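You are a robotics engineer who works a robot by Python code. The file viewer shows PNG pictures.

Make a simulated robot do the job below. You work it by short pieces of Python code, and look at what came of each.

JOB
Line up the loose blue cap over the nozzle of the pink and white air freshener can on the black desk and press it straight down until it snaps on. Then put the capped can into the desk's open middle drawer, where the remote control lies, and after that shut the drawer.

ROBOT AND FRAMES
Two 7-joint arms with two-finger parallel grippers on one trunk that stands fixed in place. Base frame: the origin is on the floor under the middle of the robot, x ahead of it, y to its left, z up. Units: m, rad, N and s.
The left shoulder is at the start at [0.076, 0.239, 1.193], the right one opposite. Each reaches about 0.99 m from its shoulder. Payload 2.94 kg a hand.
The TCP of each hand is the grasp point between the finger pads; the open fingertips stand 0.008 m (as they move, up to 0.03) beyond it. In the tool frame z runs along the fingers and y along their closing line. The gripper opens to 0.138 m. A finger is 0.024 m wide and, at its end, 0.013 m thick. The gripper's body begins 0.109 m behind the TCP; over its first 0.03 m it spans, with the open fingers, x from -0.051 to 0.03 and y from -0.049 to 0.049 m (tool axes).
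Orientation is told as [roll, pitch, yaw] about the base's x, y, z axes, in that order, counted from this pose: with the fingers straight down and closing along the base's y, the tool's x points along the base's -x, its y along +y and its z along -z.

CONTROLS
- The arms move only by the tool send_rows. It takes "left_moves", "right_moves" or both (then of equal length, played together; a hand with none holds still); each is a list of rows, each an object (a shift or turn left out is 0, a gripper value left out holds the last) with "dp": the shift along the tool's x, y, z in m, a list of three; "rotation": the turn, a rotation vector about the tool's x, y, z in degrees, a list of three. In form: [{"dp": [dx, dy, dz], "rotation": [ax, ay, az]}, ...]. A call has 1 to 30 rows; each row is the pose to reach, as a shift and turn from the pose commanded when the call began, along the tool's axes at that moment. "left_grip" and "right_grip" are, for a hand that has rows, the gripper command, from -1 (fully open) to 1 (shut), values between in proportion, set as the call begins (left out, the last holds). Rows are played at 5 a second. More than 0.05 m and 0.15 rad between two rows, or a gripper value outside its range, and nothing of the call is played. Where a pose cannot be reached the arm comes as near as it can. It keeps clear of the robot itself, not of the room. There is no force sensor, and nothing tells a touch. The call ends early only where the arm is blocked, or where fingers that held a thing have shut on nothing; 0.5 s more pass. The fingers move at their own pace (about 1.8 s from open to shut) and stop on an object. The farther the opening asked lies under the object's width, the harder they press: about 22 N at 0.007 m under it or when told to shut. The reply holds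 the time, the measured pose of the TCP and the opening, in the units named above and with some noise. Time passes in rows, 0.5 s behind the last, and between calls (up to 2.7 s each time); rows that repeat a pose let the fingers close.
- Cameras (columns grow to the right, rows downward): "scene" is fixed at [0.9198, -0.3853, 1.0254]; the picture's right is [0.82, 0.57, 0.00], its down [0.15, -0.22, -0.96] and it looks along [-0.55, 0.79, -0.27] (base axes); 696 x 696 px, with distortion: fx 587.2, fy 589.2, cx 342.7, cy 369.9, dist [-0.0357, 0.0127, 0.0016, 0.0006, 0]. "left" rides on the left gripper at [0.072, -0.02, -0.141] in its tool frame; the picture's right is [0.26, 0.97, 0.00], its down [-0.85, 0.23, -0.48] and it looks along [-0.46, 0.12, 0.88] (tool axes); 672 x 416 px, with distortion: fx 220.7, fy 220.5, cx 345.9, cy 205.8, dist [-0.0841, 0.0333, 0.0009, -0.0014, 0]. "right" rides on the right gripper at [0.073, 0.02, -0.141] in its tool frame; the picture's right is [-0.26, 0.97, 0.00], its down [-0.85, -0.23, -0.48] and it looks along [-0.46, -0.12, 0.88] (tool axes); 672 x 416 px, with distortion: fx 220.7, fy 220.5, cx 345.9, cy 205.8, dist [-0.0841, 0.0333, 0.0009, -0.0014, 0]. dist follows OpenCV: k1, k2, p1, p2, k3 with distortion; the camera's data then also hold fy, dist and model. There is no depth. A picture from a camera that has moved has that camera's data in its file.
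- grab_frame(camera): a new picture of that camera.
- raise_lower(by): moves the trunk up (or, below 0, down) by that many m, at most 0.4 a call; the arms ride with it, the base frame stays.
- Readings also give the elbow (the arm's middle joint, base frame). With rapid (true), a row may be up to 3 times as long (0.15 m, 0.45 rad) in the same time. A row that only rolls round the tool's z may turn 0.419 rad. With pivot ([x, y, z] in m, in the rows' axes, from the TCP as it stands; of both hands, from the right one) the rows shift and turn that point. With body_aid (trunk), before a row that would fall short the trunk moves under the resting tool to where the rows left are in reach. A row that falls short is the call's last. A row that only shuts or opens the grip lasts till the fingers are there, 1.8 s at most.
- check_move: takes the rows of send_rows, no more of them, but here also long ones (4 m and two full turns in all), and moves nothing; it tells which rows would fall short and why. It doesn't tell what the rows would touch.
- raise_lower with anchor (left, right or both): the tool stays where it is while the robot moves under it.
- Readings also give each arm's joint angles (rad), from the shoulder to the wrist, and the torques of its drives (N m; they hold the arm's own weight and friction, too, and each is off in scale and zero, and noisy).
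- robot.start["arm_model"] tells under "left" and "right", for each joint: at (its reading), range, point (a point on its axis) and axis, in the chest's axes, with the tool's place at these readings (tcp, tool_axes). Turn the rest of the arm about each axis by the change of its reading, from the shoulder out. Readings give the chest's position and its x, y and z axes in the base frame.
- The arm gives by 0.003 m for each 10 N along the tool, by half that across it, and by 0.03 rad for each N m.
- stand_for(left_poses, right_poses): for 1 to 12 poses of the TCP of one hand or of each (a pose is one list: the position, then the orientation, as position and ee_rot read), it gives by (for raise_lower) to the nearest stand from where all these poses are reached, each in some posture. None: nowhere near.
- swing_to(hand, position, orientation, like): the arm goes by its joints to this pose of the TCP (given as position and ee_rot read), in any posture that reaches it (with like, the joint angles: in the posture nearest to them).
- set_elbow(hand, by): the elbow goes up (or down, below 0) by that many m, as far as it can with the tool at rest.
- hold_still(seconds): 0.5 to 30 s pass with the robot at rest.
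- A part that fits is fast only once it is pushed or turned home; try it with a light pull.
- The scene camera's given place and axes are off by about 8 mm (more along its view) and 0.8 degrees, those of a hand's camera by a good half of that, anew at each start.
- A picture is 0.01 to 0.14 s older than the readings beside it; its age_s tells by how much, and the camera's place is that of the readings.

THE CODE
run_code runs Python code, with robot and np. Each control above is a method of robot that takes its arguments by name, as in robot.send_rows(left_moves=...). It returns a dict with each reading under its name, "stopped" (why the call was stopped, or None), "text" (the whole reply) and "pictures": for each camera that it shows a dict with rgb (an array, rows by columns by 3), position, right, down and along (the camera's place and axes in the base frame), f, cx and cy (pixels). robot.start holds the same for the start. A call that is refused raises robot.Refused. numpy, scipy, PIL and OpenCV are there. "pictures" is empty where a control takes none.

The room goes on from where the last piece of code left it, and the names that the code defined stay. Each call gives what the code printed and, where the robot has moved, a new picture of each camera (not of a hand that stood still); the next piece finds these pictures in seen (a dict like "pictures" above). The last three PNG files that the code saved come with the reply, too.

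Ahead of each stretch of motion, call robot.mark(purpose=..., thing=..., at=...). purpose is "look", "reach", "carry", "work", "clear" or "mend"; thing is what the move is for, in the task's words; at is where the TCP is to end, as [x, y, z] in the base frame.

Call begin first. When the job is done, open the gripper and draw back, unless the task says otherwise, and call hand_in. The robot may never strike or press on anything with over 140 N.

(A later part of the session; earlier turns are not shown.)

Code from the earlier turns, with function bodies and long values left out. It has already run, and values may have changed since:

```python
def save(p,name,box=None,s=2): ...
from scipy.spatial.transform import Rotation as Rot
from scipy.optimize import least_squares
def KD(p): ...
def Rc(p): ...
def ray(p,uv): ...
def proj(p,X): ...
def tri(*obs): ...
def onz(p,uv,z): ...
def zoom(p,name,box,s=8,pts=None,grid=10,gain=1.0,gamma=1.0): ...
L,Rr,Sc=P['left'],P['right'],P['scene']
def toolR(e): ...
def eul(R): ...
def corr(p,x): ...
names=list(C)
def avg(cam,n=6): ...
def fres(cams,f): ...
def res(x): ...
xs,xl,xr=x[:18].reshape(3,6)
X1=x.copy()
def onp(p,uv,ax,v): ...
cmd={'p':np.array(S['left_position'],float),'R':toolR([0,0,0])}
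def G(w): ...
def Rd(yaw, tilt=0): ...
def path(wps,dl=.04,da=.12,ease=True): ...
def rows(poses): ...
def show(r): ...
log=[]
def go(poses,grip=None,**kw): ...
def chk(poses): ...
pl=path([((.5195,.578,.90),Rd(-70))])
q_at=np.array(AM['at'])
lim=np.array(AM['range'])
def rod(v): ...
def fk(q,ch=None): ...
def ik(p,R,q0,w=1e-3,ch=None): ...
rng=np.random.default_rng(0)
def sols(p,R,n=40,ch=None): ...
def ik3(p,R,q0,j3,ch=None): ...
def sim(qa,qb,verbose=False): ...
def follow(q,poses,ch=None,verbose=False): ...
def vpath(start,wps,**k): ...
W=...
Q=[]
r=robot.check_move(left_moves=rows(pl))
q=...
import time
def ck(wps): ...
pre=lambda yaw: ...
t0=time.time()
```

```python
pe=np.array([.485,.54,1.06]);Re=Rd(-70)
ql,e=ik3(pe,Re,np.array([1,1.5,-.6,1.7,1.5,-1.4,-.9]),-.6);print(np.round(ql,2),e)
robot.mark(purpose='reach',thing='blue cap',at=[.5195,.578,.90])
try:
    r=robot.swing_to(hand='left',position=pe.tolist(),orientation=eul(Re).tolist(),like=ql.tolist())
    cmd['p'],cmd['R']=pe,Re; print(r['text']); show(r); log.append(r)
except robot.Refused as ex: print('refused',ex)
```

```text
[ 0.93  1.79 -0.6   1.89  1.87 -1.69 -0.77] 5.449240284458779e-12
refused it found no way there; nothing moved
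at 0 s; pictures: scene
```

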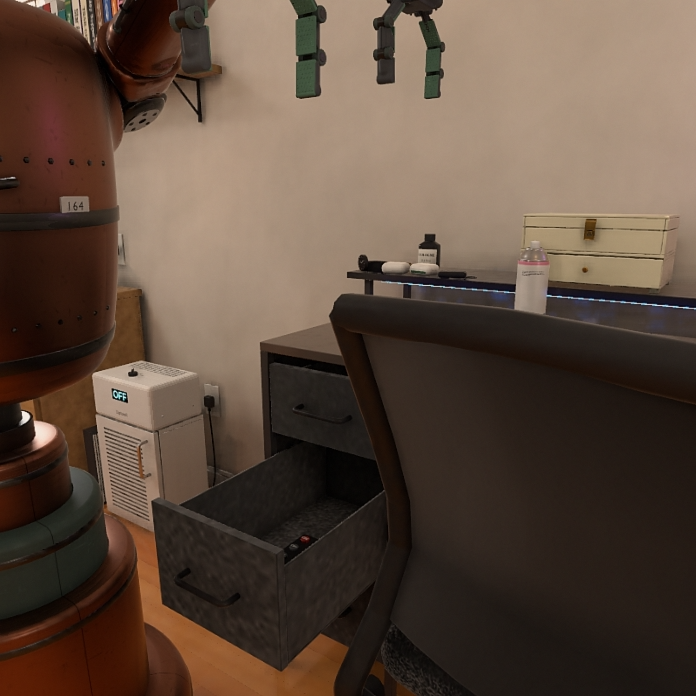

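```python
out=[]
t0=time.time()
for p in[(.485,.54,1.06),(.55,.55,1.06),(.60,.50,1.06),(.55,.62,1.08)]:
  for yaw in(-120,-150,-180):
    for tilt in(45,65,85):
      for j3 in(.3,-.2):
        q,e=ik3(np.array(p),Rd(yaw,tilt),np.array([.3,.8,j3,2,0,-1.3,-1.2]),j3)
        if e<1e-3: out.append((sim(q_at,q)[0],p,yaw,tilt,np.round(q,2),np.round(fk(q)[2][3],2)))
out.sort(key=lambda a:a[0])
for o in out[:30]: print(o)
print(time.time()-t0)
```

```text
(np.float64(0.308), (0.485, 0.54, 1.06), -120, 85, array([ 0.35, -0.12,  0.3 ,  2.27, -1.03, -1.12, -2.68]), array([0.18, 0.21, 0.81]))
(np.float64(0.315), (0.6, 0.5, 1.06), -120, 85, array([ 0.55, -0.13,  0.3 ,  1.92, -1.22, -1.08, -2.49]), array([0.24, 0.19, 0.84]))
(np.float64(0.316), (0.6, 0.5, 1.06), -150, 85, array([ 0.36,  0.05,  0.3 ,  2.26, -0.38, -1.06, -2.94]), array([0.19, 0.27, 0.81]))
(np.float64(0.319), (0.55, 0.55, 1.06), -120, 85, array([ 0.44, -0.02,  0.3 ,  2.07, -1.04, -1.14, -2.57]), array([0.21, 0.24, 0.82]))
(np.float64(0.35), (0.55, 0.55, 1.06), -150, 85, array([ 0.15,  0.32,  0.3 ,  2.34, -0.23, -1.08, -2.72]), array([0.11, 0.37, 0.81]))
(np.float64(0.357), (0.485, 0.54, 1.06), -150, 85, array([-0.02,  0.34,  0.3 ,  2.51, -0.22, -1.1 , -2.66]), array([0.04, 0.38, 0.81]))
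(np.float64(0.357), (0.55, 0.62, 1.08), -120, 85, array([ 0.41,  0.27,  0.3 ,  2.04, -0.81, -1.25, -2.5 ]), array([0.21, 0.34, 0.83]))
(np.float64(0.365), (0.485, 0.54, 1.06), -120, 65, array([ 0.57,  0.1 ,  0.3 ,  2.29, -0.81, -1.74, -2.85]), array([0.26, 0.27, 0.84]))
(np.float64(0.365), (0.6, 0.5, 1.06), -120, 65, array([ 0.74, -0.01,  0.3 ,  1.94, -0.96, -1.57, -2.7 ]), array([0.31, 0.22, 0.88]))
(np.float64(0.372), (0.55, 0.55, 1.06), -120, 65, array([ 0.64,  0.14,  0.3 ,  2.09, -0.79, -1.67, -2.74]), array([0.28, 0.28, 0.86]))
(np.float64(0.379), (0.6, 0.5, 1.06), -150, 65, array([ 0.56,  0.23,  0.3 ,  2.25, -0.24, -1.65, -2.93]), array([0.26, 0.32, 0.85]))
(np.float64(0.393), (0.6, 0.5, 1.06), -180, 85, array([-0.04,  0.74,  0.3 ,  2.27,  0.44, -0.71, -2.73]), array([0.04, 0.51, 0.89]))
(np.float64(0.405), (0.55, 0.62, 1.08), -150, 85, array([-0.06,  0.78,  0.3 ,  2.23, -0.12, -0.98, -2.26]), array([0.04, 0.52, 0.9 ]))
(np.float64(0.407), (0.55, 0.62, 1.08), -120, 65, array([ 0.58,  0.43,  0.3 ,  2.05, -0.52, -1.74, -2.62]), array([0.27, 0.39, 0.88]))
(np.float64(0.438), (0.6, 0.5, 1.06), -120, 85, array([ 0.47,  0.49, -0.2 ,  1.95, -0.86, -1.65, -2.13]), array([0.23, 0.4 , 0.86]))
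(np.float64(0.45), (0.55, 0.55, 1.06), -120, 85, array([ 0.32,  0.72, -0.2 ,  2.11, -0.69, -1.71, -2.02]), array([0.17, 0.48, 0.89]))
(np.float64(0.451), (0.485, 0.54, 1.06), -120, 85, array([ 0.19,  0.74, -0.2 ,  2.3 , -0.72, -1.8 , -2.03]), array([0.13, 0.49, 0.89]))
(np.float64(0.465), (0.6, 0.5, 1.06), -150, 85, array([ 0.14,  0.99, -0.2 ,  2.24, -0.38, -1.27, -1.86]), array([0.11, 0.56, 0.95]))
(np.float64(0.483), (0.6, 0.5, 1.06), -120, 65, array([ 0.63,  0.61, -0.2 ,  2.02, -0.42, -2.01, -2.15]), array([0.28, 0.43, 0.92]))
(np.float64(0.485), (0.55, 0.62, 1.08), -120, 85, array([ 0.25,  1.05, -0.2 ,  2.1 , -0.41, -1.7 , -1.78]), array([0.14, 0.57, 0.98]))
(np.float64(0.511), (0.6, 0.5, 1.06), -180, 65, array([-0.39,  1.56,  0.3 ,  2.23,  0.49, -0.59, -1.98]), array([0.03, 0.62, 1.17]))
(np.float64(0.528), (0.6, 0.5, 1.06), -150, 65, array([ 0.29,  1.26, -0.2 ,  2.33,  0.23, -1.5 , -1.82]), array([0.14, 0.6 , 1.05]))
(np.float64(0.529), (0.55, 0.55, 1.06), -150, 85, array([-0.25,  1.68, -0.2 ,  2.29, -0.36, -1.24, -1.1 ]), array([0.06, 0.62, 1.19]))
(np.float64(0.535), (0.55, 0.55, 1.06), -150, 65, array([-0.5 ,  1.71,  0.3 ,  2.36,  0.27, -1.15, -1.41]), array([0.05, 0.62, 1.22]))
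(np.float64(0.537), (0.55, 0.62, 1.08), -120, 65, array([ 0.35,  1.31, -0.2 ,  2.18,  0.23, -1.85, -1.64]), array([0.15, 0.6 , 1.07]))
(np.float64(0.556), (0.55, 0.55, 1.06), -150, 45, array([-0.17,  1.69,  0.3 ,  2.28,  0.93, -1.29, -1.79]), array([0.07, 0.62, 1.21]))
(np.float64(0.561), (0.6, 0.5, 1.06), -180, 45, array([-0.18,  1.75,  0.3 ,  2.16,  1.2 , -0.87, -2.34]), array([0.08, 0.62, 1.23]))
(np.float64(0.574), (0.6, 0.5, 1.06), -150, 45, array([ 0.49,  1.41, -0.2 ,  2.24,  0.81, -1.6 , -1.86]), array([0.17, 0.61, 1.12]))
(np.float64(0.584), (0.55, 0.62, 1.08), -120, 45, array([ 0.47,  1.54, -0.2 ,  2.1 ,  0.85, -1.78, -1.56]), array([0.15, 0.61, 1.17]))
(np.float64(0.598), (0.485, 0.54, 1.06), -120, 45, array([-0.27,  2.01,  0.3 ,  2.4 ,  1.08, -1.53, -1.09]), array([0.11, 0.59, 1.32]))
2.3978869915008545
at 0 s; pictures: none, as the robot has not moved
```

```python
def simw(W,q=None,verbose=True):
    q=q_at.copy() if q is None else np.array(q); W=[(cmd['p'],cmd['R'])]+W
    for a,b in zip(W[:-1],W[1:]):
        q,e=follow(q,vpath(a,[b]))
        if verbose: print('   ',b[0],np.round(q,2),round(e,4),np.round(fk(q)[2][3],2))
    return q
tail=[((.56,.60,.90),Rd(-140,75)),((.45,.33,.82),Rd(-140,25)),((.35,.29,.62),Rd(-90)),((.35,.29,.39),Rd(-90))]
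opts={
'S1':[((.48,.58,1.0),Rd(-85,55)),((.52,.578,.81),Rd(-135,55)),((.584,.706,1.0),Rd(-130,55)),((.584,.706,.86),Rd(-130,80))],
'S2':[((.50,.58,.92),Rd(-85,45)),((.52,.578,.81),Rd(-140,50)),((.584,.706,1.0),Rd(-130,50)),((.584,.706,.86),Rd(-130,80))],
'S3':[((.48,.58,1.05),Rd(-90,70)),((.52,.578,.81),Rd(-135,62)),((.584,.706,1.0),Rd(-130,62)),((.584,.706,.86),Rd(-130,80))],
'T1':[((.52,.578,.81),Rd(-70)),((.584,.706,1.0),Rd(-85)),((.584,.706,.90),Rd(-85,60)),((.584,.706,.86),Rd(-130,75))],
}
for k,W in opts.items():
    print(k,ck(W+tail)); simw(W+tail)
```

```text
S1 left hand would fall short: row 2, 6, 7, 8 (row 2: the arm would meet the other arm; short by 0.101 m and 0.489 rad; another posture of the arm reaches the last pose; with body_aid the robot
    (0.48, 0.58, 1.0) [ 1.64 -0.39  1.73  2.21  1.54  0.79  0.21] 0.0 [0.38 0.03 1.11]
    (0.52, 0.578, 0.81) [ 0.38 -0.22  0.96  2.14  2.86  1.15 -0.19] 0.0297 [0.17 0.18 0.81]
    (0.584, 0.706, 1.0) [ 1.16  0.06  1.52  1.97  2.68  1.27 -0.76] 0.0 [0.4  0.23 0.98]
    (0.584, 0.706, 0.86) [0.07 0.51 0.46 1.8  2.79 0.82 0.79] 0.0 [0.08 0.44 0.84]
    (0.56, 0.6, 0.9) [-0.07  0.76  0.21  2.13  2.86  1.11  1.03] 0.0232 [0.03 0.51 0.9 ]
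    (0.45, 0.33, 0.82) [ 0.29 -0.4   0.53  2.5   2.59  1.93 -0.15] 0.0 [0.14 0.11 0.82]
    (0.35, 0.29, 0.62) [-0.   -0.4   0.58  2.17  2.85  1.85  0.84] 0.0 [0.05 0.12 0.81]
    (0.35, 0.29, 0.39) [ 0.12 -0.39  0.88  1.46  2.86  1.18  0.8 ] 0.0 [0.08 0.13 0.81]
S2 left hand would fall short: row 2, 3, 5, 6, 7, 8 (row 2: joint 3 at its end (1 is at the shoulder); short by 0.105 m and 0.925 rad; another posture of the arm reaches the last pose; with bod
    (0.5, 0.58, 0.92) [ 1.57 -0.32  1.81  2.1   1.66  0.89  0.21] 0.0 [0.39 0.06 1.09]
    (0.52, 0.578, 0.81) [ 1.04 -0.33  1.73  2.15  2.86  1.18 -0.93] 0.0342 [0.33 0.11 0.93]
    (0.584, 0.706, 1.0) [ 1.47  0.08  1.79  1.96  2.5   1.16 -0.99] 0.0 [0.44 0.21 1.09]
    (0.584, 0.706, 0.86) [0.07 0.52 0.46 1.8  2.79 0.82 0.8 ] 0.0 [0.08 0.45 0.84]
    (0.56, 0.6, 0.9) [-0.07  0.76  0.21  2.13  2.86  1.11  1.03] 0.0232 [0.03 0.51 0.9 ]
    (0.45, 0.33, 0.82) [ 0.29 -0.4   0.53  2.5   2.59  1.93 -0.15] 0.0 [0.14 0.11 0.82]
    (0.35, 0.29, 0.62) [-0.   -0.4   0.58  2.17  2.85  1.85  0.84] 0.0 [0.05 0.12 0.81]
    (0.35, 0.29, 0.39) [ 0.12 -0.39  0.88  1.46  2.86  1.18  0.8 ] 0.0 [0.08 0.13 0.81]
S3 left hand would fall short: row 1, 2, 3, 4, 5, 6, 7, 8 (row 1: the arm would meet the other arm; short by 0.009 m and 0.105 rad; another posture of the arm reaches the last pose; with body_a
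    (0.48, 0.58, 1.05) [ 1.94 -0.4   2.1   2.29  1.46  0.26  0.2 ] 0.0002 [0.37 0.   1.19]
    (0.52, 0.578, 0.81) [-0.01  0.19  0.47  2.13  2.86  1.11  0.47] 0.0244 [0.05 0.33 0.8 ]
    (0.584, 0.706, 1.0) [ 1.1   0.01  1.53  2.    2.83  1.16 -0.77] 0.0 [0.38 0.22 0.96]
    (0.584, 0.706, 0.86) [0.07 0.51 0.46 1.8  2.79 0.82 0.79] 0.0 [0.08 0.44 0.84]
    (0.56, 0.6, 0.9) [-0.07  0.76  0.21  2.13  2.86  1.11  1.03] 0.0232 [0.03 0.51 0.9 ]
    (0.45, 0.33, 0.82) [ 0.29 -0.4   0.53  2.5   2.59  1.93 -0.15] 0.0 [0.14 0.11 0.82]
    (0.35, 0.29, 0.62) [-0.   -0.4   0.58  2.17  2.85  1.85  0.84] 0.0 [0.05 0.12 0.81]
    (0.35, 0.29, 0.39) [ 0.12 -0.39  0.88  1.46  2.86  1.18  0.8 ] 0.0 [0.08 0.13 0.81]
T1 left hand would fall short: row 4, 5, 6, 7, 8 (row 4: joint 5 at its end (1 is at the shoulder); short by 0.003 m and 0.052 rad; another posture of the arm reaches the last pose; with body_a
    (0.52, 0.578, 0.81) [1.61 0.2  2.09 1.74 1.7  1.37 0.27] 0.0 [0.45 0.23 1.14]
    (0.584, 0.706, 1.0) [1.7  0.67 1.85 1.05 1.45 1.63 0.29] 0.0 [0.42 0.39 1.23]
    (0.584, 0.706, 0.9) [ 1.3  -0.05  1.6   1.6   1.5   0.78  0.59] 0.0 [0.41 0.18 1.02]
    (0.584, 0.706, 0.86) [0.08 0.55 0.45 1.8  2.86 0.92 0.76] 0.0068 [0.08 0.45 0.85]
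    (0.56, 0.6, 0.9) [-0.07  0.76  0.21  2.13  2.86  1.11  1.03] 0.0232 [0.03 0.51 0.89]
    (0.45, 0.33, 0.82) [ 0.29 -0.4   0.53  2.5   2.59  1.93 -0.15] 0.0 [0.14 0.11 0.82]
    (0.35, 0.29, 0.62) [-0.   -0.4   0.58  2.17  2.85  1.85  0.84] 0.0 [0.05 0.12 0.81]
    (0.35, 0.29, 0.39) [ 0.12 -0.39  0.88  1.46  2.86  1.18  0.8 ] 0.0 [0.08 0.13 0.81]
at 0 s; pictures: scene
```

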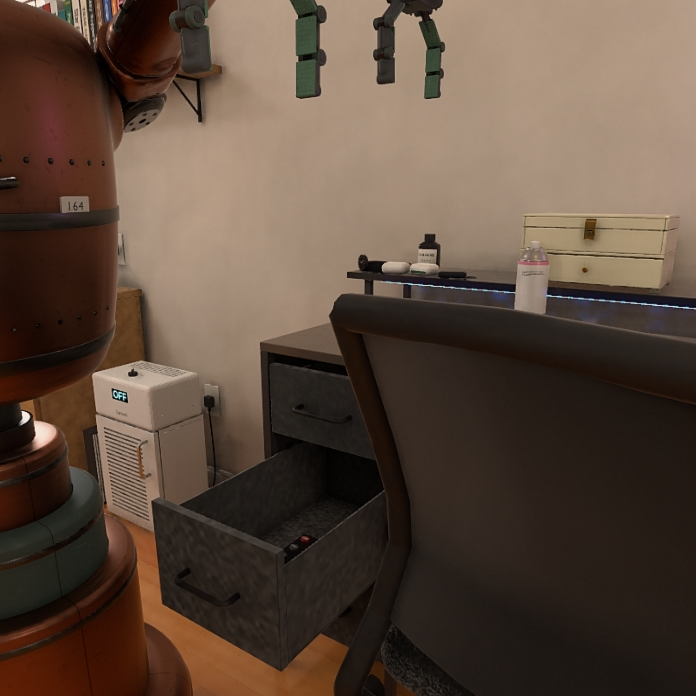

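```python
from scipy.optimize import minimize
def segm(qa,qb,n=9):
    F=[fk(qa+(qb-qa)*t) for t in np.linspace(0,1,n)]
    p=np.array([f[0] for f in F]);a,b=p[0],p[-1]
    u=np.clip((p-a)@(b-a)/((b-a)@(b-a)+1e-9),0,1)
    dev=np.linalg.norm(p-a-u[:,None]*(b-a),axis=1)
    return p,dev,F
pe=np.array([.49,.55,1.0])
for yaw,tilt,j3 in[(-130,70,-.2),(-135,60,-.2),(-130,70,.15),(-135,60,-.7)]:
    qe,e=ik3(pe,Rd(yaw,tilt),np.array([.3,.8,j3,2,0,-1.3,-1.2]),j3)
    def f(qm):
        p1,d1,F1=segm(q_at,qm);p2,d2,F2=segm(qm,qe)
        el=np.array([a[2][3] for a in F1+F2])
        return np.r_[np.diff(p1,axis=0).ravel(),np.diff(p2,axis=0).ravel(),.02*(qm-q_at),.02*(qe-qm),np.maximum(0,.15-el[:,1]),3*np.maximum(0,np.r_[d1,d2]-.15)]
    best=None
    for k in range(6):
        s=least_squares(f,np.clip((q_at+qe)/2+rng.normal(0,.5,7),lim[:,0]+.11,lim[:,1]-.11),bounds=(lim[:,0]+.1,lim[:,1]-.1),max_nfev=40)
        if best is None or s.cost<best.cost: best=s
    qm=best.x;p1,d1,F1=segm(q_at,qm);p2,d2,F2=segm(qm,qe)
    print(yaw,tilt,np.round(qe,2),round(e,4),'via',np.round(qm,2),'dev',d1.max().round(3),d2.max().round(3),'len',np.linalg.norm(np.diff(np.r_[p1,p2],axis=0),axis=1).sum().round(2))
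    for F in (F1+F2[1:])[::2]: print('     ',np.round(F[0],2),np.round(F[1][:,2],2),np.round(F[1][:,0],2),np.round(F[2][3],2),np.round(F[2][5],2))
```

```text
-130 70 [ 0.02  1.08 -0.2   2.41 -0.21 -1.75 -1.71] 0.0 via [ 0.43 -0.3   0.7   1.79 -0.07  0.82 -0.18] dev 0.143 0.152 len 0.85
      [0.43 0.5  1.2 ] [ 0.  0. -1.] [-1.  0. -0.] [0.41 0.16 1.35] [0.43 0.5  1.45]
      [0.34 0.57 1.17] [-0.64  0.36 -0.67] [-0.67  0.16  0.73] [0.45 0.16 1.18] [0.51 0.48 1.34]
      [0.32 0.59 1.2 ] [-0.85  0.53  0.07] [0.21 0.2  0.96] [0.41 0.17 1.02] [0.54 0.46 1.19]
      [0.4  0.57 1.2 ] [-0.45  0.54  0.71] [0.89 0.28 0.36] [0.32 0.16 0.9 ] [0.52 0.43 1.02]
      [0.5  0.51 1.08] [0.24 0.49 0.84] [ 0.75  0.45 -0.48] [0.19 0.14 0.82] [0.44 0.39 0.86]
      [0.6  0.52 1.15] [0.66 0.28 0.69] [ 0.3   0.75 -0.59] [0.17 0.27 0.8 ] [0.43 0.45 0.97]
      [0.64 0.5  1.13] [0.94 0.19 0.29] [-0.15  0.98 -0.16] [0.14 0.39 0.83] [0.4  0.45 1.05]
      [0.61 0.5  1.05] [ 0.92  0.37 -0.16] [-0.22  0.79  0.57] [0.1  0.5  0.89] [0.38 0.41 1.09]
      [0.49 0.55 1.  ] [ 0.6   0.72 -0.34] [0.22 0.26 0.94] [0.07 0.58 0.98] [0.33 0.37 1.09]
-135 60 [-0.2   1.89 -0.2   2.48  0.32 -1.42 -1.03] 0.0024 via [ 0.18 -0.3   0.31  1.79  0.13  1.04  0.16] dev 0.123 0.151 len 0.89
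      [0.43 0.5  1.2 ] [ 0.  0. -1.] [-1.  0. -0.] [0.41 0.16 1.35] [0.43 0.5  1.45]
      [0.35 0.57 1.17] [-0.63  0.39 -0.67] [-0.72  0.03  0.69] [0.45 0.17 1.16] [0.51 0.47 1.35]
      [0.35 0.57 1.2 ] [-0.83  0.56  0.08] [ 0.06 -0.05  1.  ] [0.39 0.18 0.99] [0.56 0.43 1.18]
      [0.42 0.51 1.17] [-0.44  0.55  0.71] [ 0.8  -0.1   0.59] [0.27 0.17 0.86] [0.53 0.37 0.99]
      [0.48 0.42 1.04] [0.22 0.46 0.86] [ 0.98 -0.06 -0.21] [0.11 0.14 0.81] [0.43 0.3  0.81]
      [0.58 0.43 1.11] [ 0.67 -0.    0.74] [ 0.72  0.25 -0.65] [0.08 0.34 0.8 ] [0.41 0.43 0.92]
      [0.63 0.4  1.07] [ 0.95 -0.26  0.17] [ 0.31  0.81 -0.5 ] [0.06 0.52 0.9 ] [0.38 0.47 1.03]
      [0.59 0.44 0.98] [ 0.9   0.01 -0.44] [0.12 0.96 0.27] [0.05 0.61 1.07] [0.36 0.44 1.1 ]
      [0.49 0.55 1.  ] [ 0.61  0.62 -0.5 ] [0.35 0.35 0.87] [0.09 0.61 1.26] [0.33 0.39 1.13]
-130 70 [ 0.18  0.3   0.15  2.35 -0.54 -1.55 -2.52] 0.0 via [ 0.64 -0.3   1.01  1.74 -0.08  0.91 -0.58] dev 0.135 0.15 len 0.68
      [0.43 0.5  1.2 ] [ 0.  0. -1.] [-1.  0. -0.] [0.41 0.16 1.35] [0.43 0.5  1.45]
      [0.35 0.56 1.15] [-0.62  0.31 -0.72] [-0.65  0.32  0.69] [0.44 0.16 1.2 ] [0.51 0.49 1.33]
      [0.32 0.6  1.16] [-0.87  0.49 -0.06] [0.22 0.51 0.83] [0.42 0.16 1.06] [0.54 0.47 1.18]
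      [0.37 0.6  1.16] [-0.6   0.56  0.57] [0.75 0.65 0.15] [0.35 0.15 0.94] [0.52 0.45 1.02]
      [0.45 0.58 1.08] [0.01 0.59 0.81] [ 0.35  0.76 -0.55] [0.25 0.14 0.85] [0.45 0.43 0.87]
      [0.54 0.6  1.14] [0.45 0.54 0.7 ] [-0.22  0.83 -0.51] [0.23 0.2  0.83] [0.42 0.46 0.95]
      [0.59 0.59 1.13] [0.75 0.53 0.4 ] [-0.59  0.8   0.06] [0.2  0.25 0.81] [0.4  0.45 1.02]
      [0.58 0.57 1.07] [0.8 0.6 0. ] [-0.41  0.55  0.72] [0.16 0.31 0.81] [0.37 0.42 1.07]
      [0.49 0.55 1.  ] [ 0.6   0.72 -0.34] [0.22 0.26 0.94] [0.12 0.36 0.81] [0.33 0.37 1.09]
-135 60 [ 0.27  1.95 -0.7   2.51  0.3  -1.38 -0.98] 0.0 via [ 0.18 -0.29  0.17  1.65 -0.08  1.14  0.19] dev 0.108 0.152 len 1.14
      [0.43 0.5  1.2 ] [ 0.  0. -1.] [-1.  0. -0.] [0.41 0.16 1.35] [0.43 0.5  1.45]
      [0.35 0.56 1.19] [-0.66  0.39 -0.64] [-0.69  0.01  0.72] [0.45 0.17 1.16] [0.52 0.46 1.35]
      [0.36 0.54 1.23] [-0.84  0.52  0.17] [ 0.12 -0.12  0.99] [0.39 0.18 0.99] [0.58 0.41 1.19]
      [0.46 0.45 1.19] [-0.39  0.44  0.81] [ 0.83 -0.2   0.51] [0.27 0.17 0.86] [0.56 0.33 0.98]
      [0.52 0.31 1.03] [0.29 0.24 0.92] [ 0.95 -0.15 -0.26] [0.11 0.14 0.81] [0.45 0.24 0.8 ]
      [0.62 0.29 1.11] [ 0.61 -0.25  0.75] [ 0.79  0.19 -0.58] [0.13 0.34 0.81] [0.46 0.35 0.92]
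      [0.66 0.25 1.07] [ 0.84 -0.51  0.17] [ 0.53  0.73 -0.42] [0.14 0.51 0.91] [0.44 0.38 1.02]
      [0.62 0.34 0.97] [ 0.87 -0.16 -0.46] [0.32 0.9  0.29] [0.12 0.61 1.09] [0.4  0.38 1.08]
      [0.49 0.55 1.  ] [ 0.61  0.61 -0.5 ] [0.35 0.35 0.87] [0.09 0.6  1.28] [0.33 0.39 1.13]
at 0 s; pictures: none, as the robot has not moved
```

```python
def rotlen(F): return np.array([Rot.from_matrix(a[1].T@b[1]).as_rotvec() for a,b in zip(F[:-1],F[1:])])
def perr(F,p,R,wp=10,wr=3): return np.r_[wp*(F[0]-p),wr*Rot.from_matrix(F[1]@R.T).as_rotvec()]
def pen(Fs):
    r=[]
    for p,R,pts in Fs:
        el=pts[3]; r+=[3*max(0,.27-np.hypot(el[0],el[1]))]
        for s in(-.11,.11):
            c=p+s*R[:,0]
            r+=[3*max(0,min(c[1]-.36,.83-c[2])) if p[2]>.7 else 3*max(0,c[1]-.40), 3*max(0,min(c[0]-.48,.22-c[1],1.0-c[2])),3*max(0,min(c[0]-.48,.76-c[2])),3*max(0,c[1]-.70)]
    return np.array(r)
def chain(qs,yawe,verbose=False):
    r=[];allF=[]
    for a,b in zip(qs[:-1],qs[1:]):
        p,d,F=segm(a,b,7); allF+=F
        r+=[np.diff(p,axis=0).ravel(),.08*rotlen(F).ravel(),.01*(b-a),3*np.maximum(0,d-.15),3*np.maximum(0,min(p[0,2],p[-1,2])-.03-p[:,2])]
        if verbose:
            print('  leg',np.round(a,2),np.round(b,2),'dev',d.max().round(3),'len',np.linalg.norm(np.diff(p,axis=0),axis=1).sum().round(2),'rot',np.linalg.norm(rotlen(F),axis=1).sum().round(2))
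            for f in F[::2]: print('     ',np.round(f[0],2),np.round(f[1][:,2],2),np.round(f[1][:,0],2),np.round(f[2][3],2),np.round(f[2][5],2))
    F0,F1=allF[0],allF[-1]
    r+=[pen(allF),5*(F0[0]-[.575,.67,.91]),2*(F0[1][:2,0]),[2*max(0,abs(F0[1][0,2]-.3)-.3)],perr(F1,[.37,.29,.62],Rd(yawe),2,.3)]
    return np.concatenate(r)
t0=time.time()
for yawe,j7 in((-90,-.8),(90,2.3)):
  for init in([[1.05,-.2,1.7,1.6,1.5,0,.7],[.3,.2,.2,2,0.3,-.8,(j7+.7)/2]],[[.5,.1,.6,1.7,1.7,.8,1],[.2,.4,0,2,0.3,-.8,(j7+.7)/2]]):
    x0=np.r_[init[0],init[1],[.3,.7,-.7,2.1,.5,-1.5,j7]]
    s=least_squares(lambda x:chain(x.reshape(-1,7),yawe),x0,bounds=(np.tile(lim[:,0]+.1,3),np.tile(lim[:,1]-.1,3)),max_nfev=30)
    print(yawe,s.cost,time.time()-t0); chain(s.x.reshape(-1,7),yawe,True)
```

```text
-90 0.03022880779819706 1.3488335609436035
  leg [ 0.86 -0.3   1.32  1.87  1.81  0.28  0.55] [ 0.48 -0.21  1.53  1.67  1.68 -1.68 -0.1 ] dev 0.047 len 0.29 rot 1.91
      [0.58 0.67 0.92] [0.26 0.97 0.  ] [-0. -0.  1.] [0.3  0.13 0.89] [0.51 0.42 0.92]
      [0.6  0.65 0.93] [0.55 0.74 0.38] [ 0.17 -0.55  0.82] [0.27 0.15 0.86] [0.46 0.46 0.83]
      [0.59 0.56 0.9 ] [0.8  0.28 0.53] [ 0.07 -0.92  0.39] [0.23 0.17 0.84] [0.39 0.49 0.76]
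      [0.52 0.45 0.82] [ 0.84 -0.26  0.47] [-0.26 -0.96 -0.07] [0.19 0.19 0.81] [0.3  0.51 0.7 ]
  leg [ 0.48 -0.21  1.53  1.67  1.68 -1.68 -0.1 ] [-0.07  0.3  -0.18  2.16  0.38 -1.85 -1.19] dev 0.076 len 0.34 rot 2.95
      [0.52 0.45 0.82] [ 0.84 -0.26  0.47] [-0.26 -0.96 -0.07] [0.19 0.19 0.81] [0.3  0.51 0.7 ]
      [0.54 0.37 0.77] [ 0.71 -0.68 -0.19] [-0.59 -0.43 -0.69] [0.15 0.25 0.8 ] [0.36 0.54 0.82]
      [0.49 0.32 0.69] [ 0.33 -0.54 -0.77] [-0.6   0.51 -0.61] [0.09 0.31 0.79] [0.4  0.46 0.89]
      [0.38 0.29 0.63] [ 0.04 -0.11 -0.99] [-0.03  0.99 -0.11] [0.02 0.36 0.8 ] [0.37 0.32 0.89]
-90 0.03220554044294056 2.69452166557312
  leg [0.28 0.08 0.64 1.94 2.26 0.74 0.68] [-0.06 -0.01  0.83  1.86  1.83 -1.12 -0.13] dev 0.047 len 0.3 rot 2.05
      [0.58 0.67 0.92] [0.45 0.89 0.  ] [-0. -0.  1.] [0.15 0.29 0.8 ] [0.46 0.44 0.92]
      [0.58 0.64 0.94] [0.68 0.65 0.35] [ 0.16 -0.59  0.79] [0.11 0.29 0.79] [0.41 0.47 0.85]
      [0.57 0.55 0.9 ] [0.89 0.2  0.41] [ 0.09 -0.96  0.28] [0.06 0.28 0.79] [0.34 0.5  0.8 ]
      [0.5  0.45 0.81] [ 0.93 -0.3   0.2 ] [-0.26 -0.94 -0.22] [0.01 0.27 0.79] [0.26 0.53 0.75]
  leg [-0.06 -0.01  0.83  1.86  1.83 -1.12 -0.13] [-0.13  0.59 -0.27  2.22  0.63 -1.58 -1.01] dev 0.092 len 0.34 rot 2.66
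      [0.5  0.45 0.81] [ 0.93 -0.3   0.2 ] [-0.26 -0.94 -0.22] [0.01 0.27 0.79] [0.26 0.53 0.75]
      [0.51 0.33 0.75] [ 0.69 -0.67 -0.27] [-0.59 -0.33 -0.73] [0.01 0.33 0.8 ] [0.33 0.5  0.82]
      [0.45 0.28 0.68] [ 0.35 -0.59 -0.73] [-0.51  0.53 -0.68] [0.01 0.39 0.82] [0.36 0.43 0.87]
      [0.37 0.3  0.64] [ 0.11 -0.21 -0.97] [-0.02  0.98 -0.21] [0.01 0.45 0.85] [0.35 0.35 0.89]
90 0.04129433600104488 4.131253242492676
  leg [ 1.11 -0.3   1.52  1.78  1.08  0.25  1.09] [ 0.54 -0.27  1.38  2.1   1.35 -1.62  0.08] dev 0.07 len 0.32 rot 2.23
      [0.58 0.67 0.92] [0.17 0.99 0.  ] [-0. -0.  1.] [0.35 0.11 0.95] [0.53 0.42 0.92]
      [0.61 0.65 0.96] [0.59 0.75 0.3 ] [ 0.22 -0.5   0.84] [0.31 0.13 0.9 ] [0.46 0.46 0.88]
      [0.61 0.55 0.96] [0.88 0.26 0.4 ] [ 0.12 -0.93  0.34] [0.26 0.15 0.86] [0.39 0.49 0.86]
      [0.55 0.42 0.91] [ 0.92 -0.33  0.23] [-0.27 -0.92 -0.27] [0.21 0.16 0.83] [0.31 0.51 0.86]
  leg [ 0.54 -0.27  1.38  2.1   1.35 -1.62  0.08] [ 0.04  0.52 -0.4   2.21  0.53 -1.91  2.2 ] dev 0.102 len 0.44 rot 2.2
      [0.55 0.42 0.91] [ 0.92 -0.33  0.23] [-0.27 -0.92 -0.27] [0.21 0.16 0.83] [0.31 0.51 0.86]
      [0.58 0.34 0.9 ] [ 0.74 -0.61 -0.28] [-0.62 -0.78  0.05] [0.18 0.26 0.81] [0.39 0.5  0.97]
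      [0.53 0.28 0.79] [ 0.37 -0.48 -0.8 ] [-0.42 -0.85  0.31] [0.13 0.35 0.81] [0.43 0.4  0.99]
      [0.37 0.27 0.65] [-0.04 -0.04 -1.  ] [-0.04 -1.    0.04] [0.07 0.42 0.83] [0.38 0.28 0.91]
90 0.038312788127834445 5.445499420166016
  leg [0.27 0.02 0.83 1.93 2.76 0.5  0.23] [-0.37  0.03  0.01  2.32 -0.46 -0.29  0.88] dev 0.05 len 0.32 rot 2.81
      [0.57 0.67 0.92] [0.6 0.8 0. ] [-0. -0.  1.] [0.14 0.27 0.8 ] [0.42 0.46 0.92]
      [0.54 0.61 0.97] [0.64 0.64 0.42] [ 0.39 -0.75  0.53] [0.07 0.27 0.79] [0.37 0.45 0.86]
      [0.53 0.48 0.96] [0.9  0.24 0.36] [ 0.38 -0.85 -0.37] [-0.01  0.27  0.79] [0.3  0.42 0.87]
      [0.48 0.4  0.93] [0.97 0.23 0.05] [ 0.13 -0.35 -0.93] [-0.09  0.26  0.81] [0.23 0.34 0.92]
  leg [-0.37  0.03  0.01  2.32 -0.46 -0.29  0.88] [-0.08  0.76 -0.59  2.32  0.31 -1.52  2.32] dev 0.102 len 0.4 rot 1.91
      [0.48 0.4  0.93] [0.97 0.23 0.05] [ 0.13 -0.35 -0.93] [-0.09  0.26  0.81] [0.23 0.34 0.92]
      [0.52 0.32 0.84] [ 0.95  0.01 -0.31] [-0.17 -0.81 -0.56] [-0.06  0.34  0.82] [0.28 0.32 0.92]
      [0.48 0.26 0.74] [ 0.7  -0.13 -0.71] [-0.3  -0.95 -0.12] [-0.02  0.42  0.84] [0.3  0.3  0.92]
      [0.37 0.29 0.65] [ 0.24  0.   -0.97] [-0.1  -0.99 -0.03] [0.02 0.49 0.88] [0.31 0.29 0.9 ]
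at 0 s; pictures: none, as the robot has not moved
```

```python
robot.mark(purpose='reach',thing='blue cap',at=[.5195,.578,.885])
r=go(path([((.5195,.578,.885),Rd(-70))],da=.135),grip=G(.09))
La1=avg('left',4);Sa1=avg('scene',3); r1=r
zoom(La1,'a.png',(0,0,672,416),2.5,grid=50,gamma=.75)
```

```text
stopped None t 3.0
  left_position [0.5205, 0.5794, 0.8849]
  left_ee_rot [-0.001, -0.002, -1.221]
  left_gripper_width 0.0897
  left_joint angles [1.766, 0.25, 2.058, 1.775, 1.531, 1.379, 0.262]
  left_joint torques [27.7, 2.97, -8.96, -3.88, 1.18, -0.43, -0.21]
  left_elbow [0.4531, 0.2309, 1.207]
  chest position [0.0345, 0.0003, 1.1642]
  cmd [0.5195 0.578  0.885 ] err [ 0.001   0.0014 -0.0001] rot err [-0.0022  0.0003  0.0007]
at 3 s; pictures: scene, left, a.png
```

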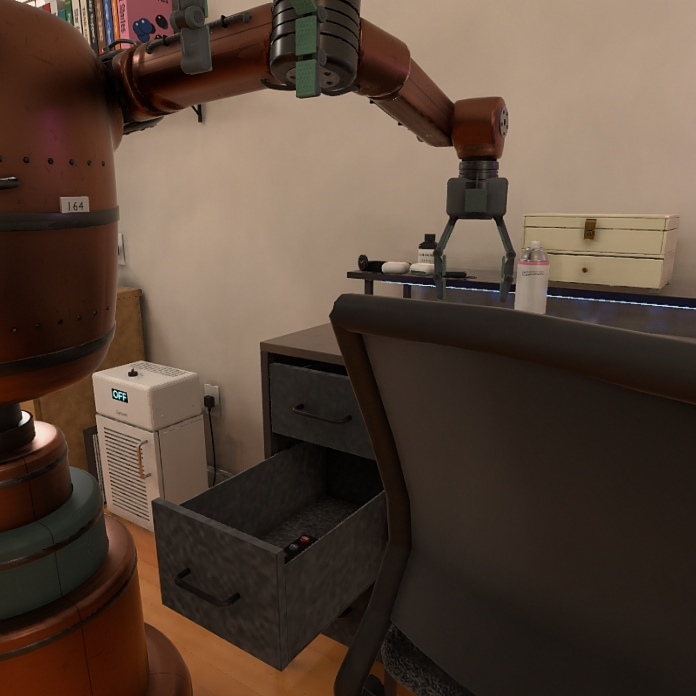

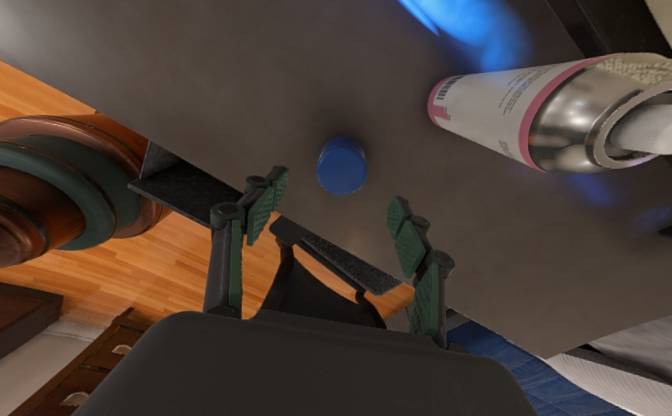

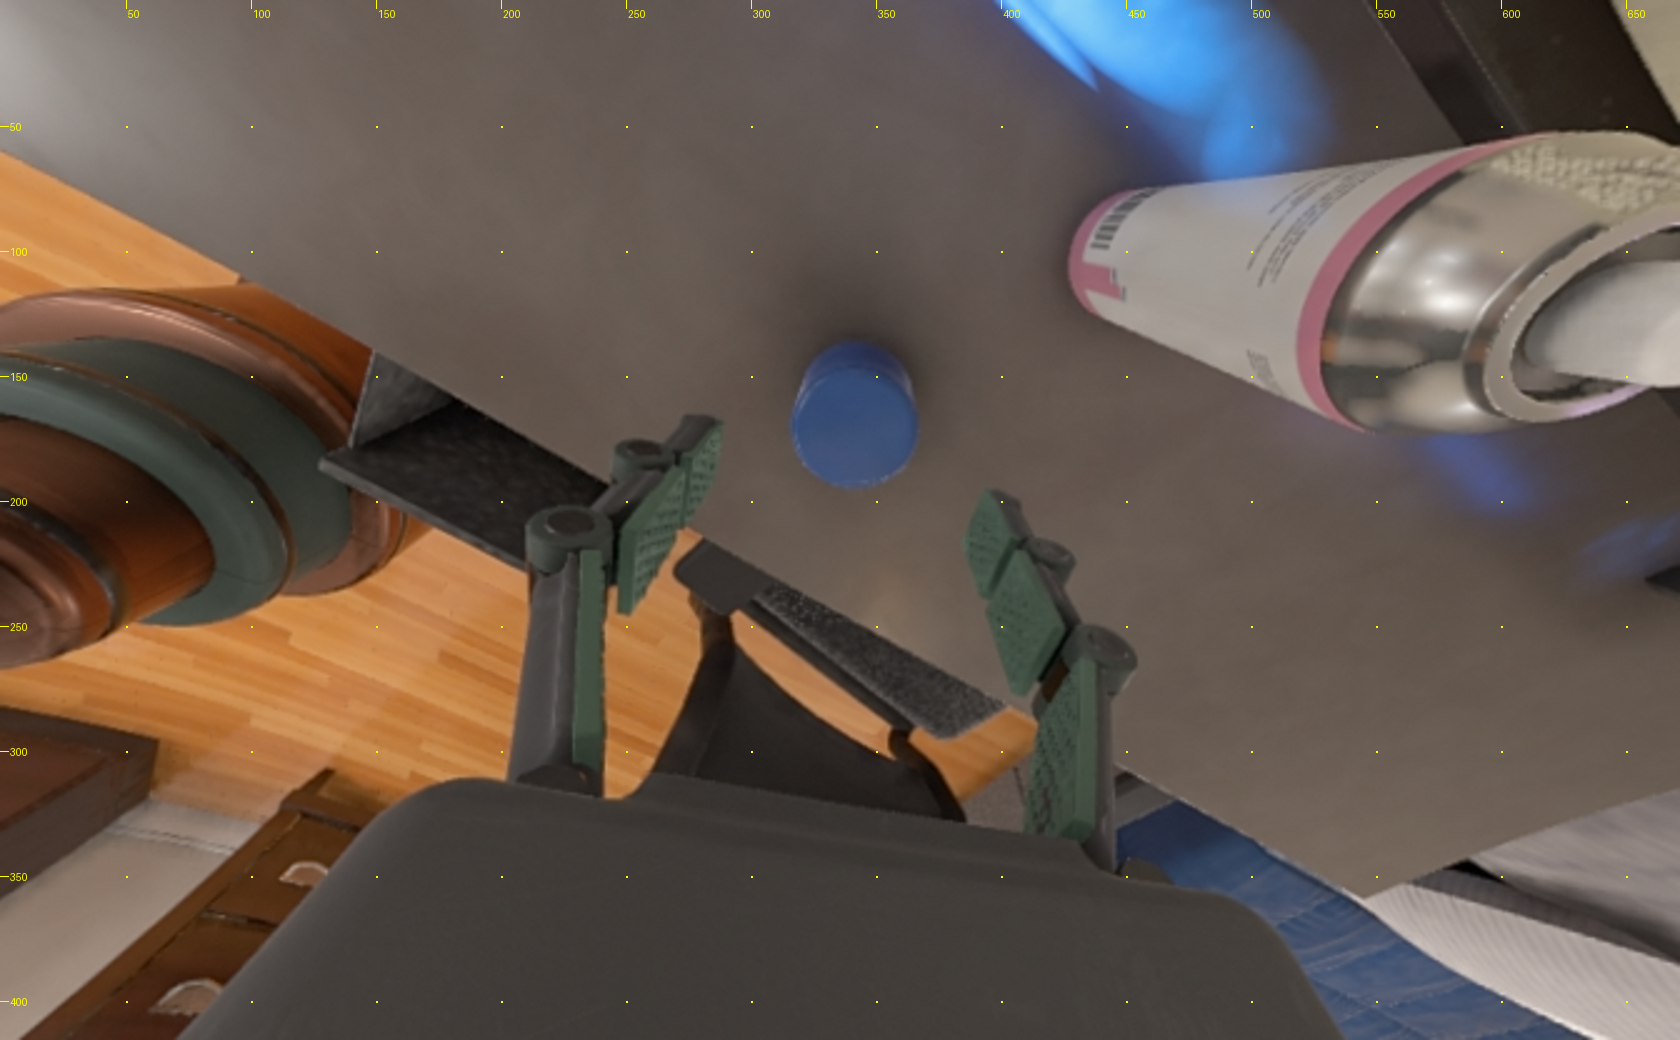

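```python
def circ(c,r,n=40,R=np.eye(3)):
    a=np.linspace(0,2*np.pi,n,endpoint=False);return np.array(c)+r*np.c_[np.cos(a),np.sin(a),0*a]@R.T
Lc=corr(La1,xl)
zoom(Lc,'a.png',(300,125,385,205),12,pts=proj(Lc,np.r_[circ((.5195,.5789,.8073),.026),circ((.5195,.5789,.757),.026)]),gamma=.6)
zoom(Lc,'b.png',(415,35,672,190),6,pts=proj(Lc,np.r_[circ((.5836,.7064,.9198),.028,80),circ((.5836,.7064,.757),.028)]),gamma=.75)
zoom(Sa1,'c.png',(420,150,570,320),7,gamma=.7)
```

```text
at 3 s; pictures: a.png, b.png, c.png
```

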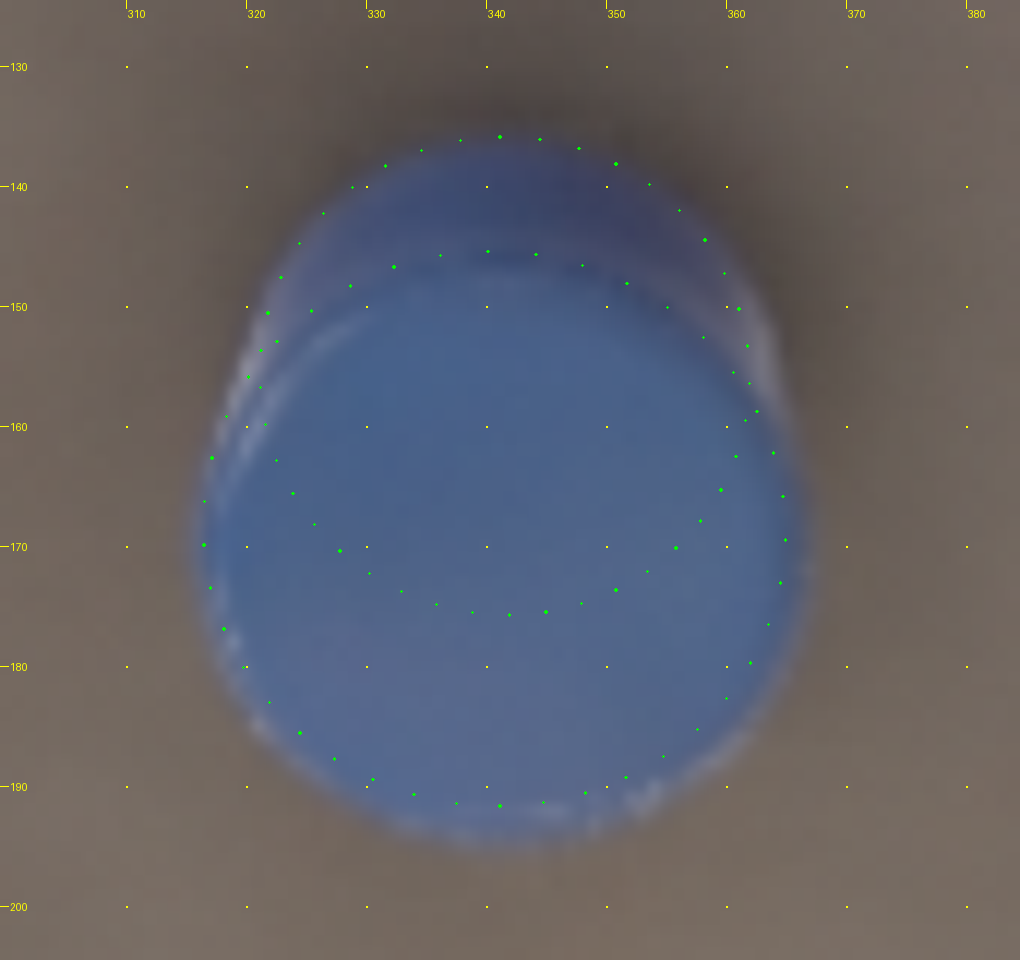

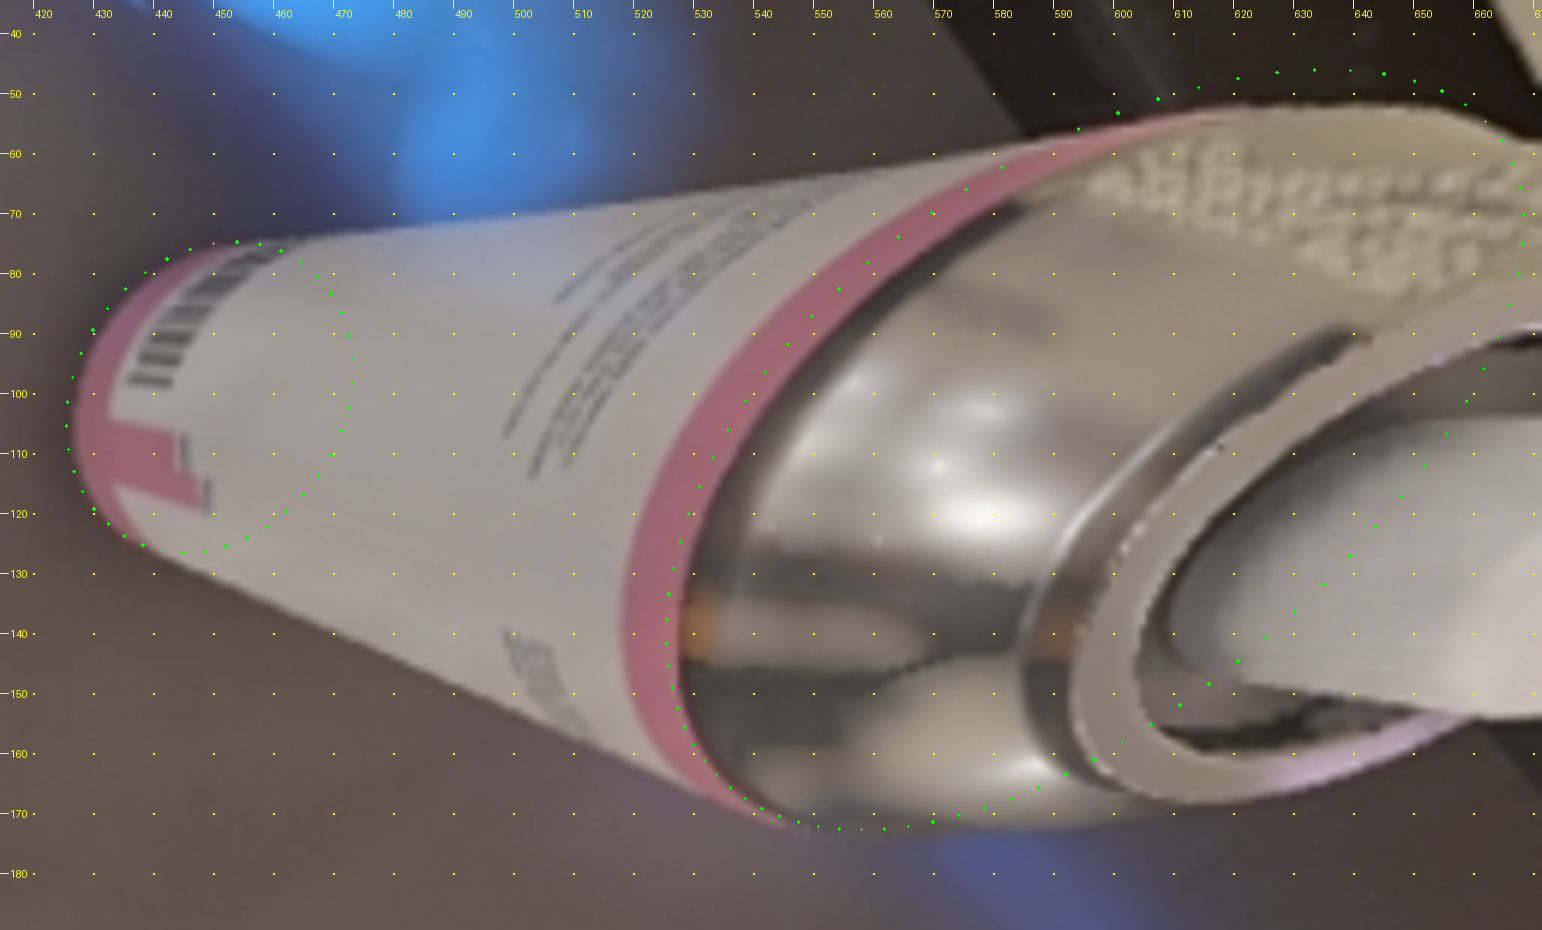

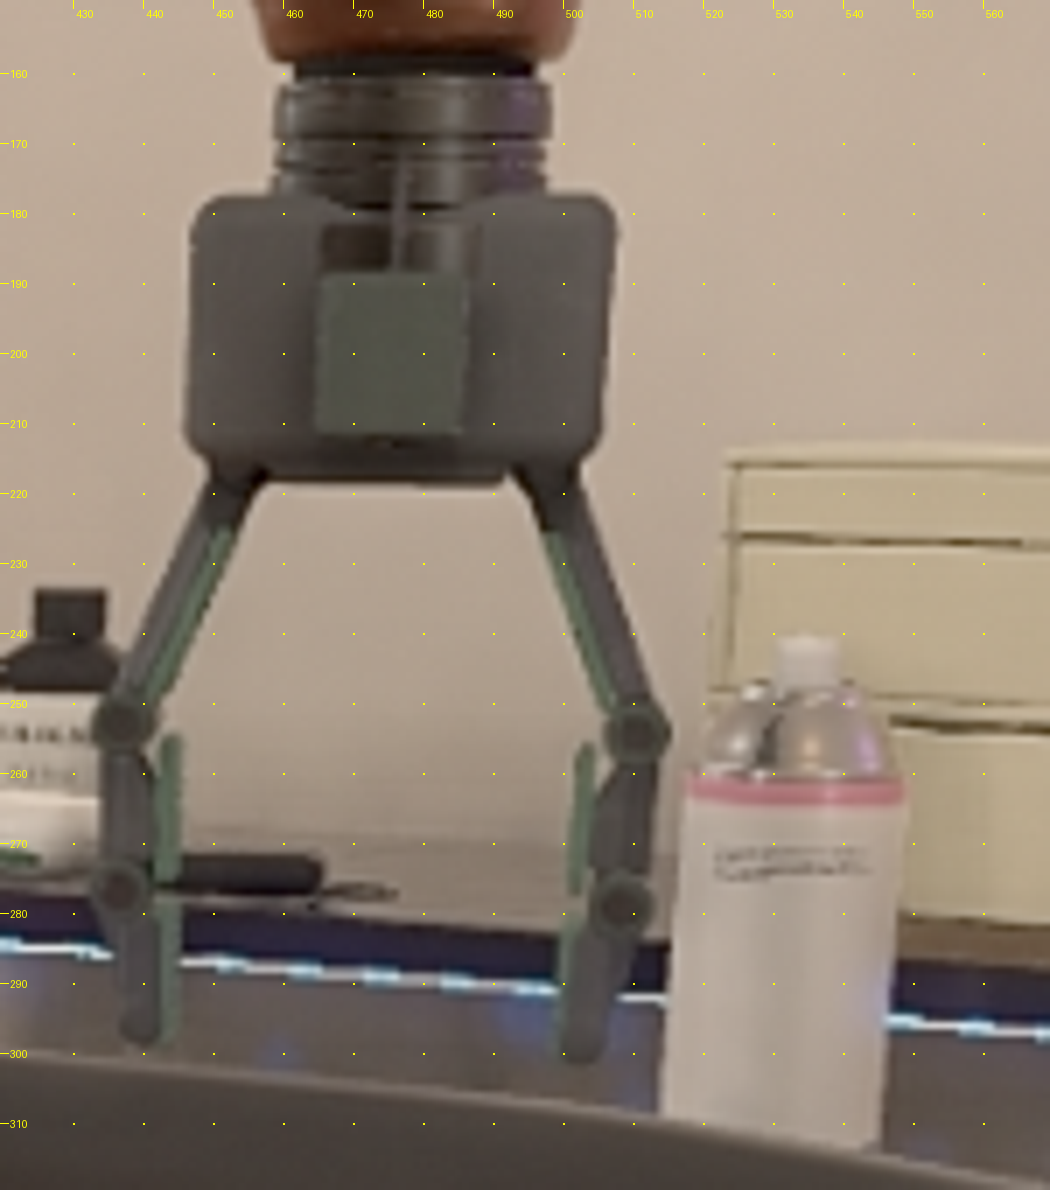

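```python
def cres(p,pts,c,r):
    cp=proj(p,circ(c,r,360)); out=[]
    for u in np.array(pts,float):
        i=np.argmin(((cp-u)**2).sum(1)); t=cp[(i+1)%360]-cp[i-1]; t/=np.linalg.norm(t); d=u-cp[i]; out.append(t[0]*d[1]-t[1]*d[0])
    return np.array(out)
# params g: capx,capy,captop,capr, canx,cany,rimz,canr, deskz
OB=[('l',La1,'captop',[(316,170),(321,185),(330,192),(342,194.6),(355,191),(364,181),(366.8,170),(362,156),(352,147.6),(340,145.3),(327,149.3),(319.5,158)]),
('l',La1,'capbot',[(322,148.5),(328,140),(335,136.3),(342,135.4),(350,137),(357,142),(362,150)]),
('l',La1,'rim',[(583,68),(560,84),(545,99),(533,117),(527.5,140),(530,158),(538,168),(600,59),(620,52.5)]),
('l',La1,'canbot',[(427,105),(430,91),(437,82.5),(447,76.7),(429,116),(434,123)]),
('l',L,'captop',[(351.7,169),(362,179.6),(373,169),(362.5,158.5)]),('l',L,'capbot',[(361,153),(353.5,157),(368.5,156)]),
('l',L,'rim',[(411,214.5),(402,219.5),(399.3,226),(418,216.7)]),('l',L,'canbot',[(397,185.6),(390,188.8),(386.7,195.5),(403.5,188)]),
('r',Rr,'captop',[(592,77),(600,60),(625,44.7),(634,52),(625,70),(607,81.5)]),('r',Rr,'capbot',[(566,77),(571,64.5),(581,55)]),
('r',Rr,'canbot',[(632,90),(639,77.5),(652,67)]),
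('s',Sc,'rim',[(533,260.7),(525,260.3),(541,260.7)])]
def geo(g,k): return {'captop':((g[0],g[1],g[2]),g[3]),'capbot':((g[0],g[1],g[8]),g[3]),'rim':((g[4],g[5],g[6]),g[7]),'canbot':((g[4],g[5],g[8]),g[7])}[k]
def res2(x):
    g=x[-9:]; cx=dict(zip('slr',x[:18].reshape(3,6))); r=[res(x[:-9])]
    for k,p,w,pts in OB: r.append(cres(corr(p,cx[k]),pts,*geo(g,w))/.6)
    sc=corr(Sc,cx['s']); cp=proj(sc,circ(*geo(g,'rim'),360)); r.append(np.array([cp[:,0].min()-517.5,cp[:,0].max()-549])/.4)
    j=names.index('frontTR')
    T=np.array(r1['left_position']); r.append([(proj(sc,T+[0,0,0.005])[0,0]-472.3)/.5])
    return np.concatenate(r)
sol=least_squares(res2,np.r_[X1,[.52,.578,.808,.0275,.5836,.7064,.92,.027,.757]],loss='soft_l1',x_scale=.01,max_nfev=40);X2=sol.x
print(X2[:18].reshape(3,6),X2[18:24],res2(X2).std());g=X2[-9:];print(g, np.sqrt(np.diag(np.linalg.inv(sol.jac.T@sol.jac)))[-9:])
xs,xl,xr=X2[:18].reshape(3,6)
for j,n in enumerate(names): print(n,X2[24+3*j:27+3*j])
for k,p,w,pts in OB: print(k,w,np.round(cres(corr(p,dict(s=xs,l=xl,r=xr)[k]),pts,*geo(g,w)),1))
sc=corr(Sc,xs); print('tip z',onp(sc,(444,298.5),1,.564),onp(sc,(500,301),1,.595))
```

```text
[[-0.0044  0.0032  0.0157 -0.0014  0.0026  0.0008]
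 [ 0.0069 -0.0009 -0.0086 -0.004   0.0012 -0.0054]
 [-0.003   0.0015  0.0024  0.0025  0.0009  0.0009]] [ 0.0116  0.0694  0.0052 -0.0271 -0.0341 -0.0671] 0.7980986724859812
[0.5206 0.5776 0.8077 0.0277 0.5839 0.7053 0.9216 0.0273 0.7587] [0.0004 0.0006 0.0038 0.0002 0.0007 0.0008 0.0037 0.0003 0.0039]
red [0.2618 0.4291 0.3796]
g1 [0.2604 0.3959 0.3786]
g2 [0.2613 0.3607 0.3856]
g3 [0.2608 0.3266 0.3844]
frontTR [0.4305 0.1573 0.5532]
hR [0.3483 0.157  0.4508]
hL [0.2374 0.1568 0.4515]
h1R [0.3484 0.4591 0.6441]
cap [0.5201 0.5772 0.8089]
rim [0.5841 0.7047 0.9211]
noz [0.5842 0.705  0.9544]
shelfTL [0.1375 0.7625 0.8654]
knob [0.6616 0.7618 0.9033]
boxTR [0.7852 0.7697 1.0018]
ring [0.4239 0.806  0.8692]
pod1 [0.2483 0.7932 0.8798]
pod2 [0.3158 0.8009 0.8802]
col [0.2916 0.8725 0.9519]
l captop [-0.6  0.1  0.2  0.3  0.3 -0.2 -0.2 -0.2  0.2  0.1  0.  -0.9]
l capbot [ 0.1  0.7  0.7  0.6  0.5 -0.1 -0.5]
l rim [-1.  -0.7 -0.1  0.7  0.1  0.4  0.  -0.2  0.3]
l canbot [-0.5  0.6  0.5  0.6 -0.3  0.2]
l captop [-0.2  0.7 -0.2 -0.3]
l capbot [-0.  -0.2 -0.2]
l rim [ 0.2 -0.9 -1.1 -0.2]
l canbot [ 0.1 -0.3  0.2  0.3]
r captop [ 0.1 -0.8 -0.7 -0.6  0.3 -0.6]
r capbot [0.3 0.2 0.5]
r canbot [-1.6 -0.8  0.1]
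s rim [0.2 0.2 0.1]
tip z [0.4763 0.564  0.8583] [0.5662 0.595  0.8582]
at 3 s; pictures: none, as the robot has not moved
```

```python
robot.mark(purpose='reach',thing='blue cap',at=[.5203,.5772,.802])
pg=np.array([.5200,.5768,.802])
r=go(path([(pg,Rd(-70))],dl=.03))
r=go([(pg,Rd(-70))],grip=1); r2=r
La2=avg('left',4); Lc=corr(La2,xl)
T=np.array(r['left_position'])
zoom(Lc,'a.png',(270,150,410,260),8,pts=proj(Lc,np.r_[circ(*geo(g,'captop')),circ(*geo(g,'capbot'))]),gamma=.6)
```

```text
stopped None t 4.7
  left_position [0.5207, 0.5766, 0.8041]
  left_ee_rot [-0.001, -0.002, -1.221]
  left_gripper_width 0.0897
  left_joint angles [1.656, 0.234, 2.168, 1.73, 1.649, 1.283, 0.262]
  left_joint torques [27.81, 4.92, -8.87, -3.11, 1.08, -0.34, -0.2]
  left_elbow [0.4556, 0.2401, 1.1634]
  chest position [0.0323, 0.0001, 1.1649]
  cmd [0.52   0.5768 0.802 ] err [ 0.0007 -0.0002  0.0021] rot err [-0.0022  0.0003  0.0007]
stopped None t 6.2
  left_position [0.5208, 0.5759, 0.8049]
  left_ee_rot [-0.001, -0.002, -1.221]
  left_gripper_width 0.0566
  left_joint angles [1.658, 0.234, 2.166, 1.733, 1.649, 1.285, 0.262]
  left_joint torques [26.58, 4.73, -8.63, -3.17, 1.08, -0.35, -0.22]
  left_elbow [0.4502, 0.2389, 1.1634]
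  chest position [0.0323, 0.0002, 1.1649]
  cmd [0.52   0.5768 0.802 ] err [ 0.0008 -0.0009  0.0029] rot err [-0.0022  0.0003  0.0007]
at 6 s; pictures: scene, left, a.png
```

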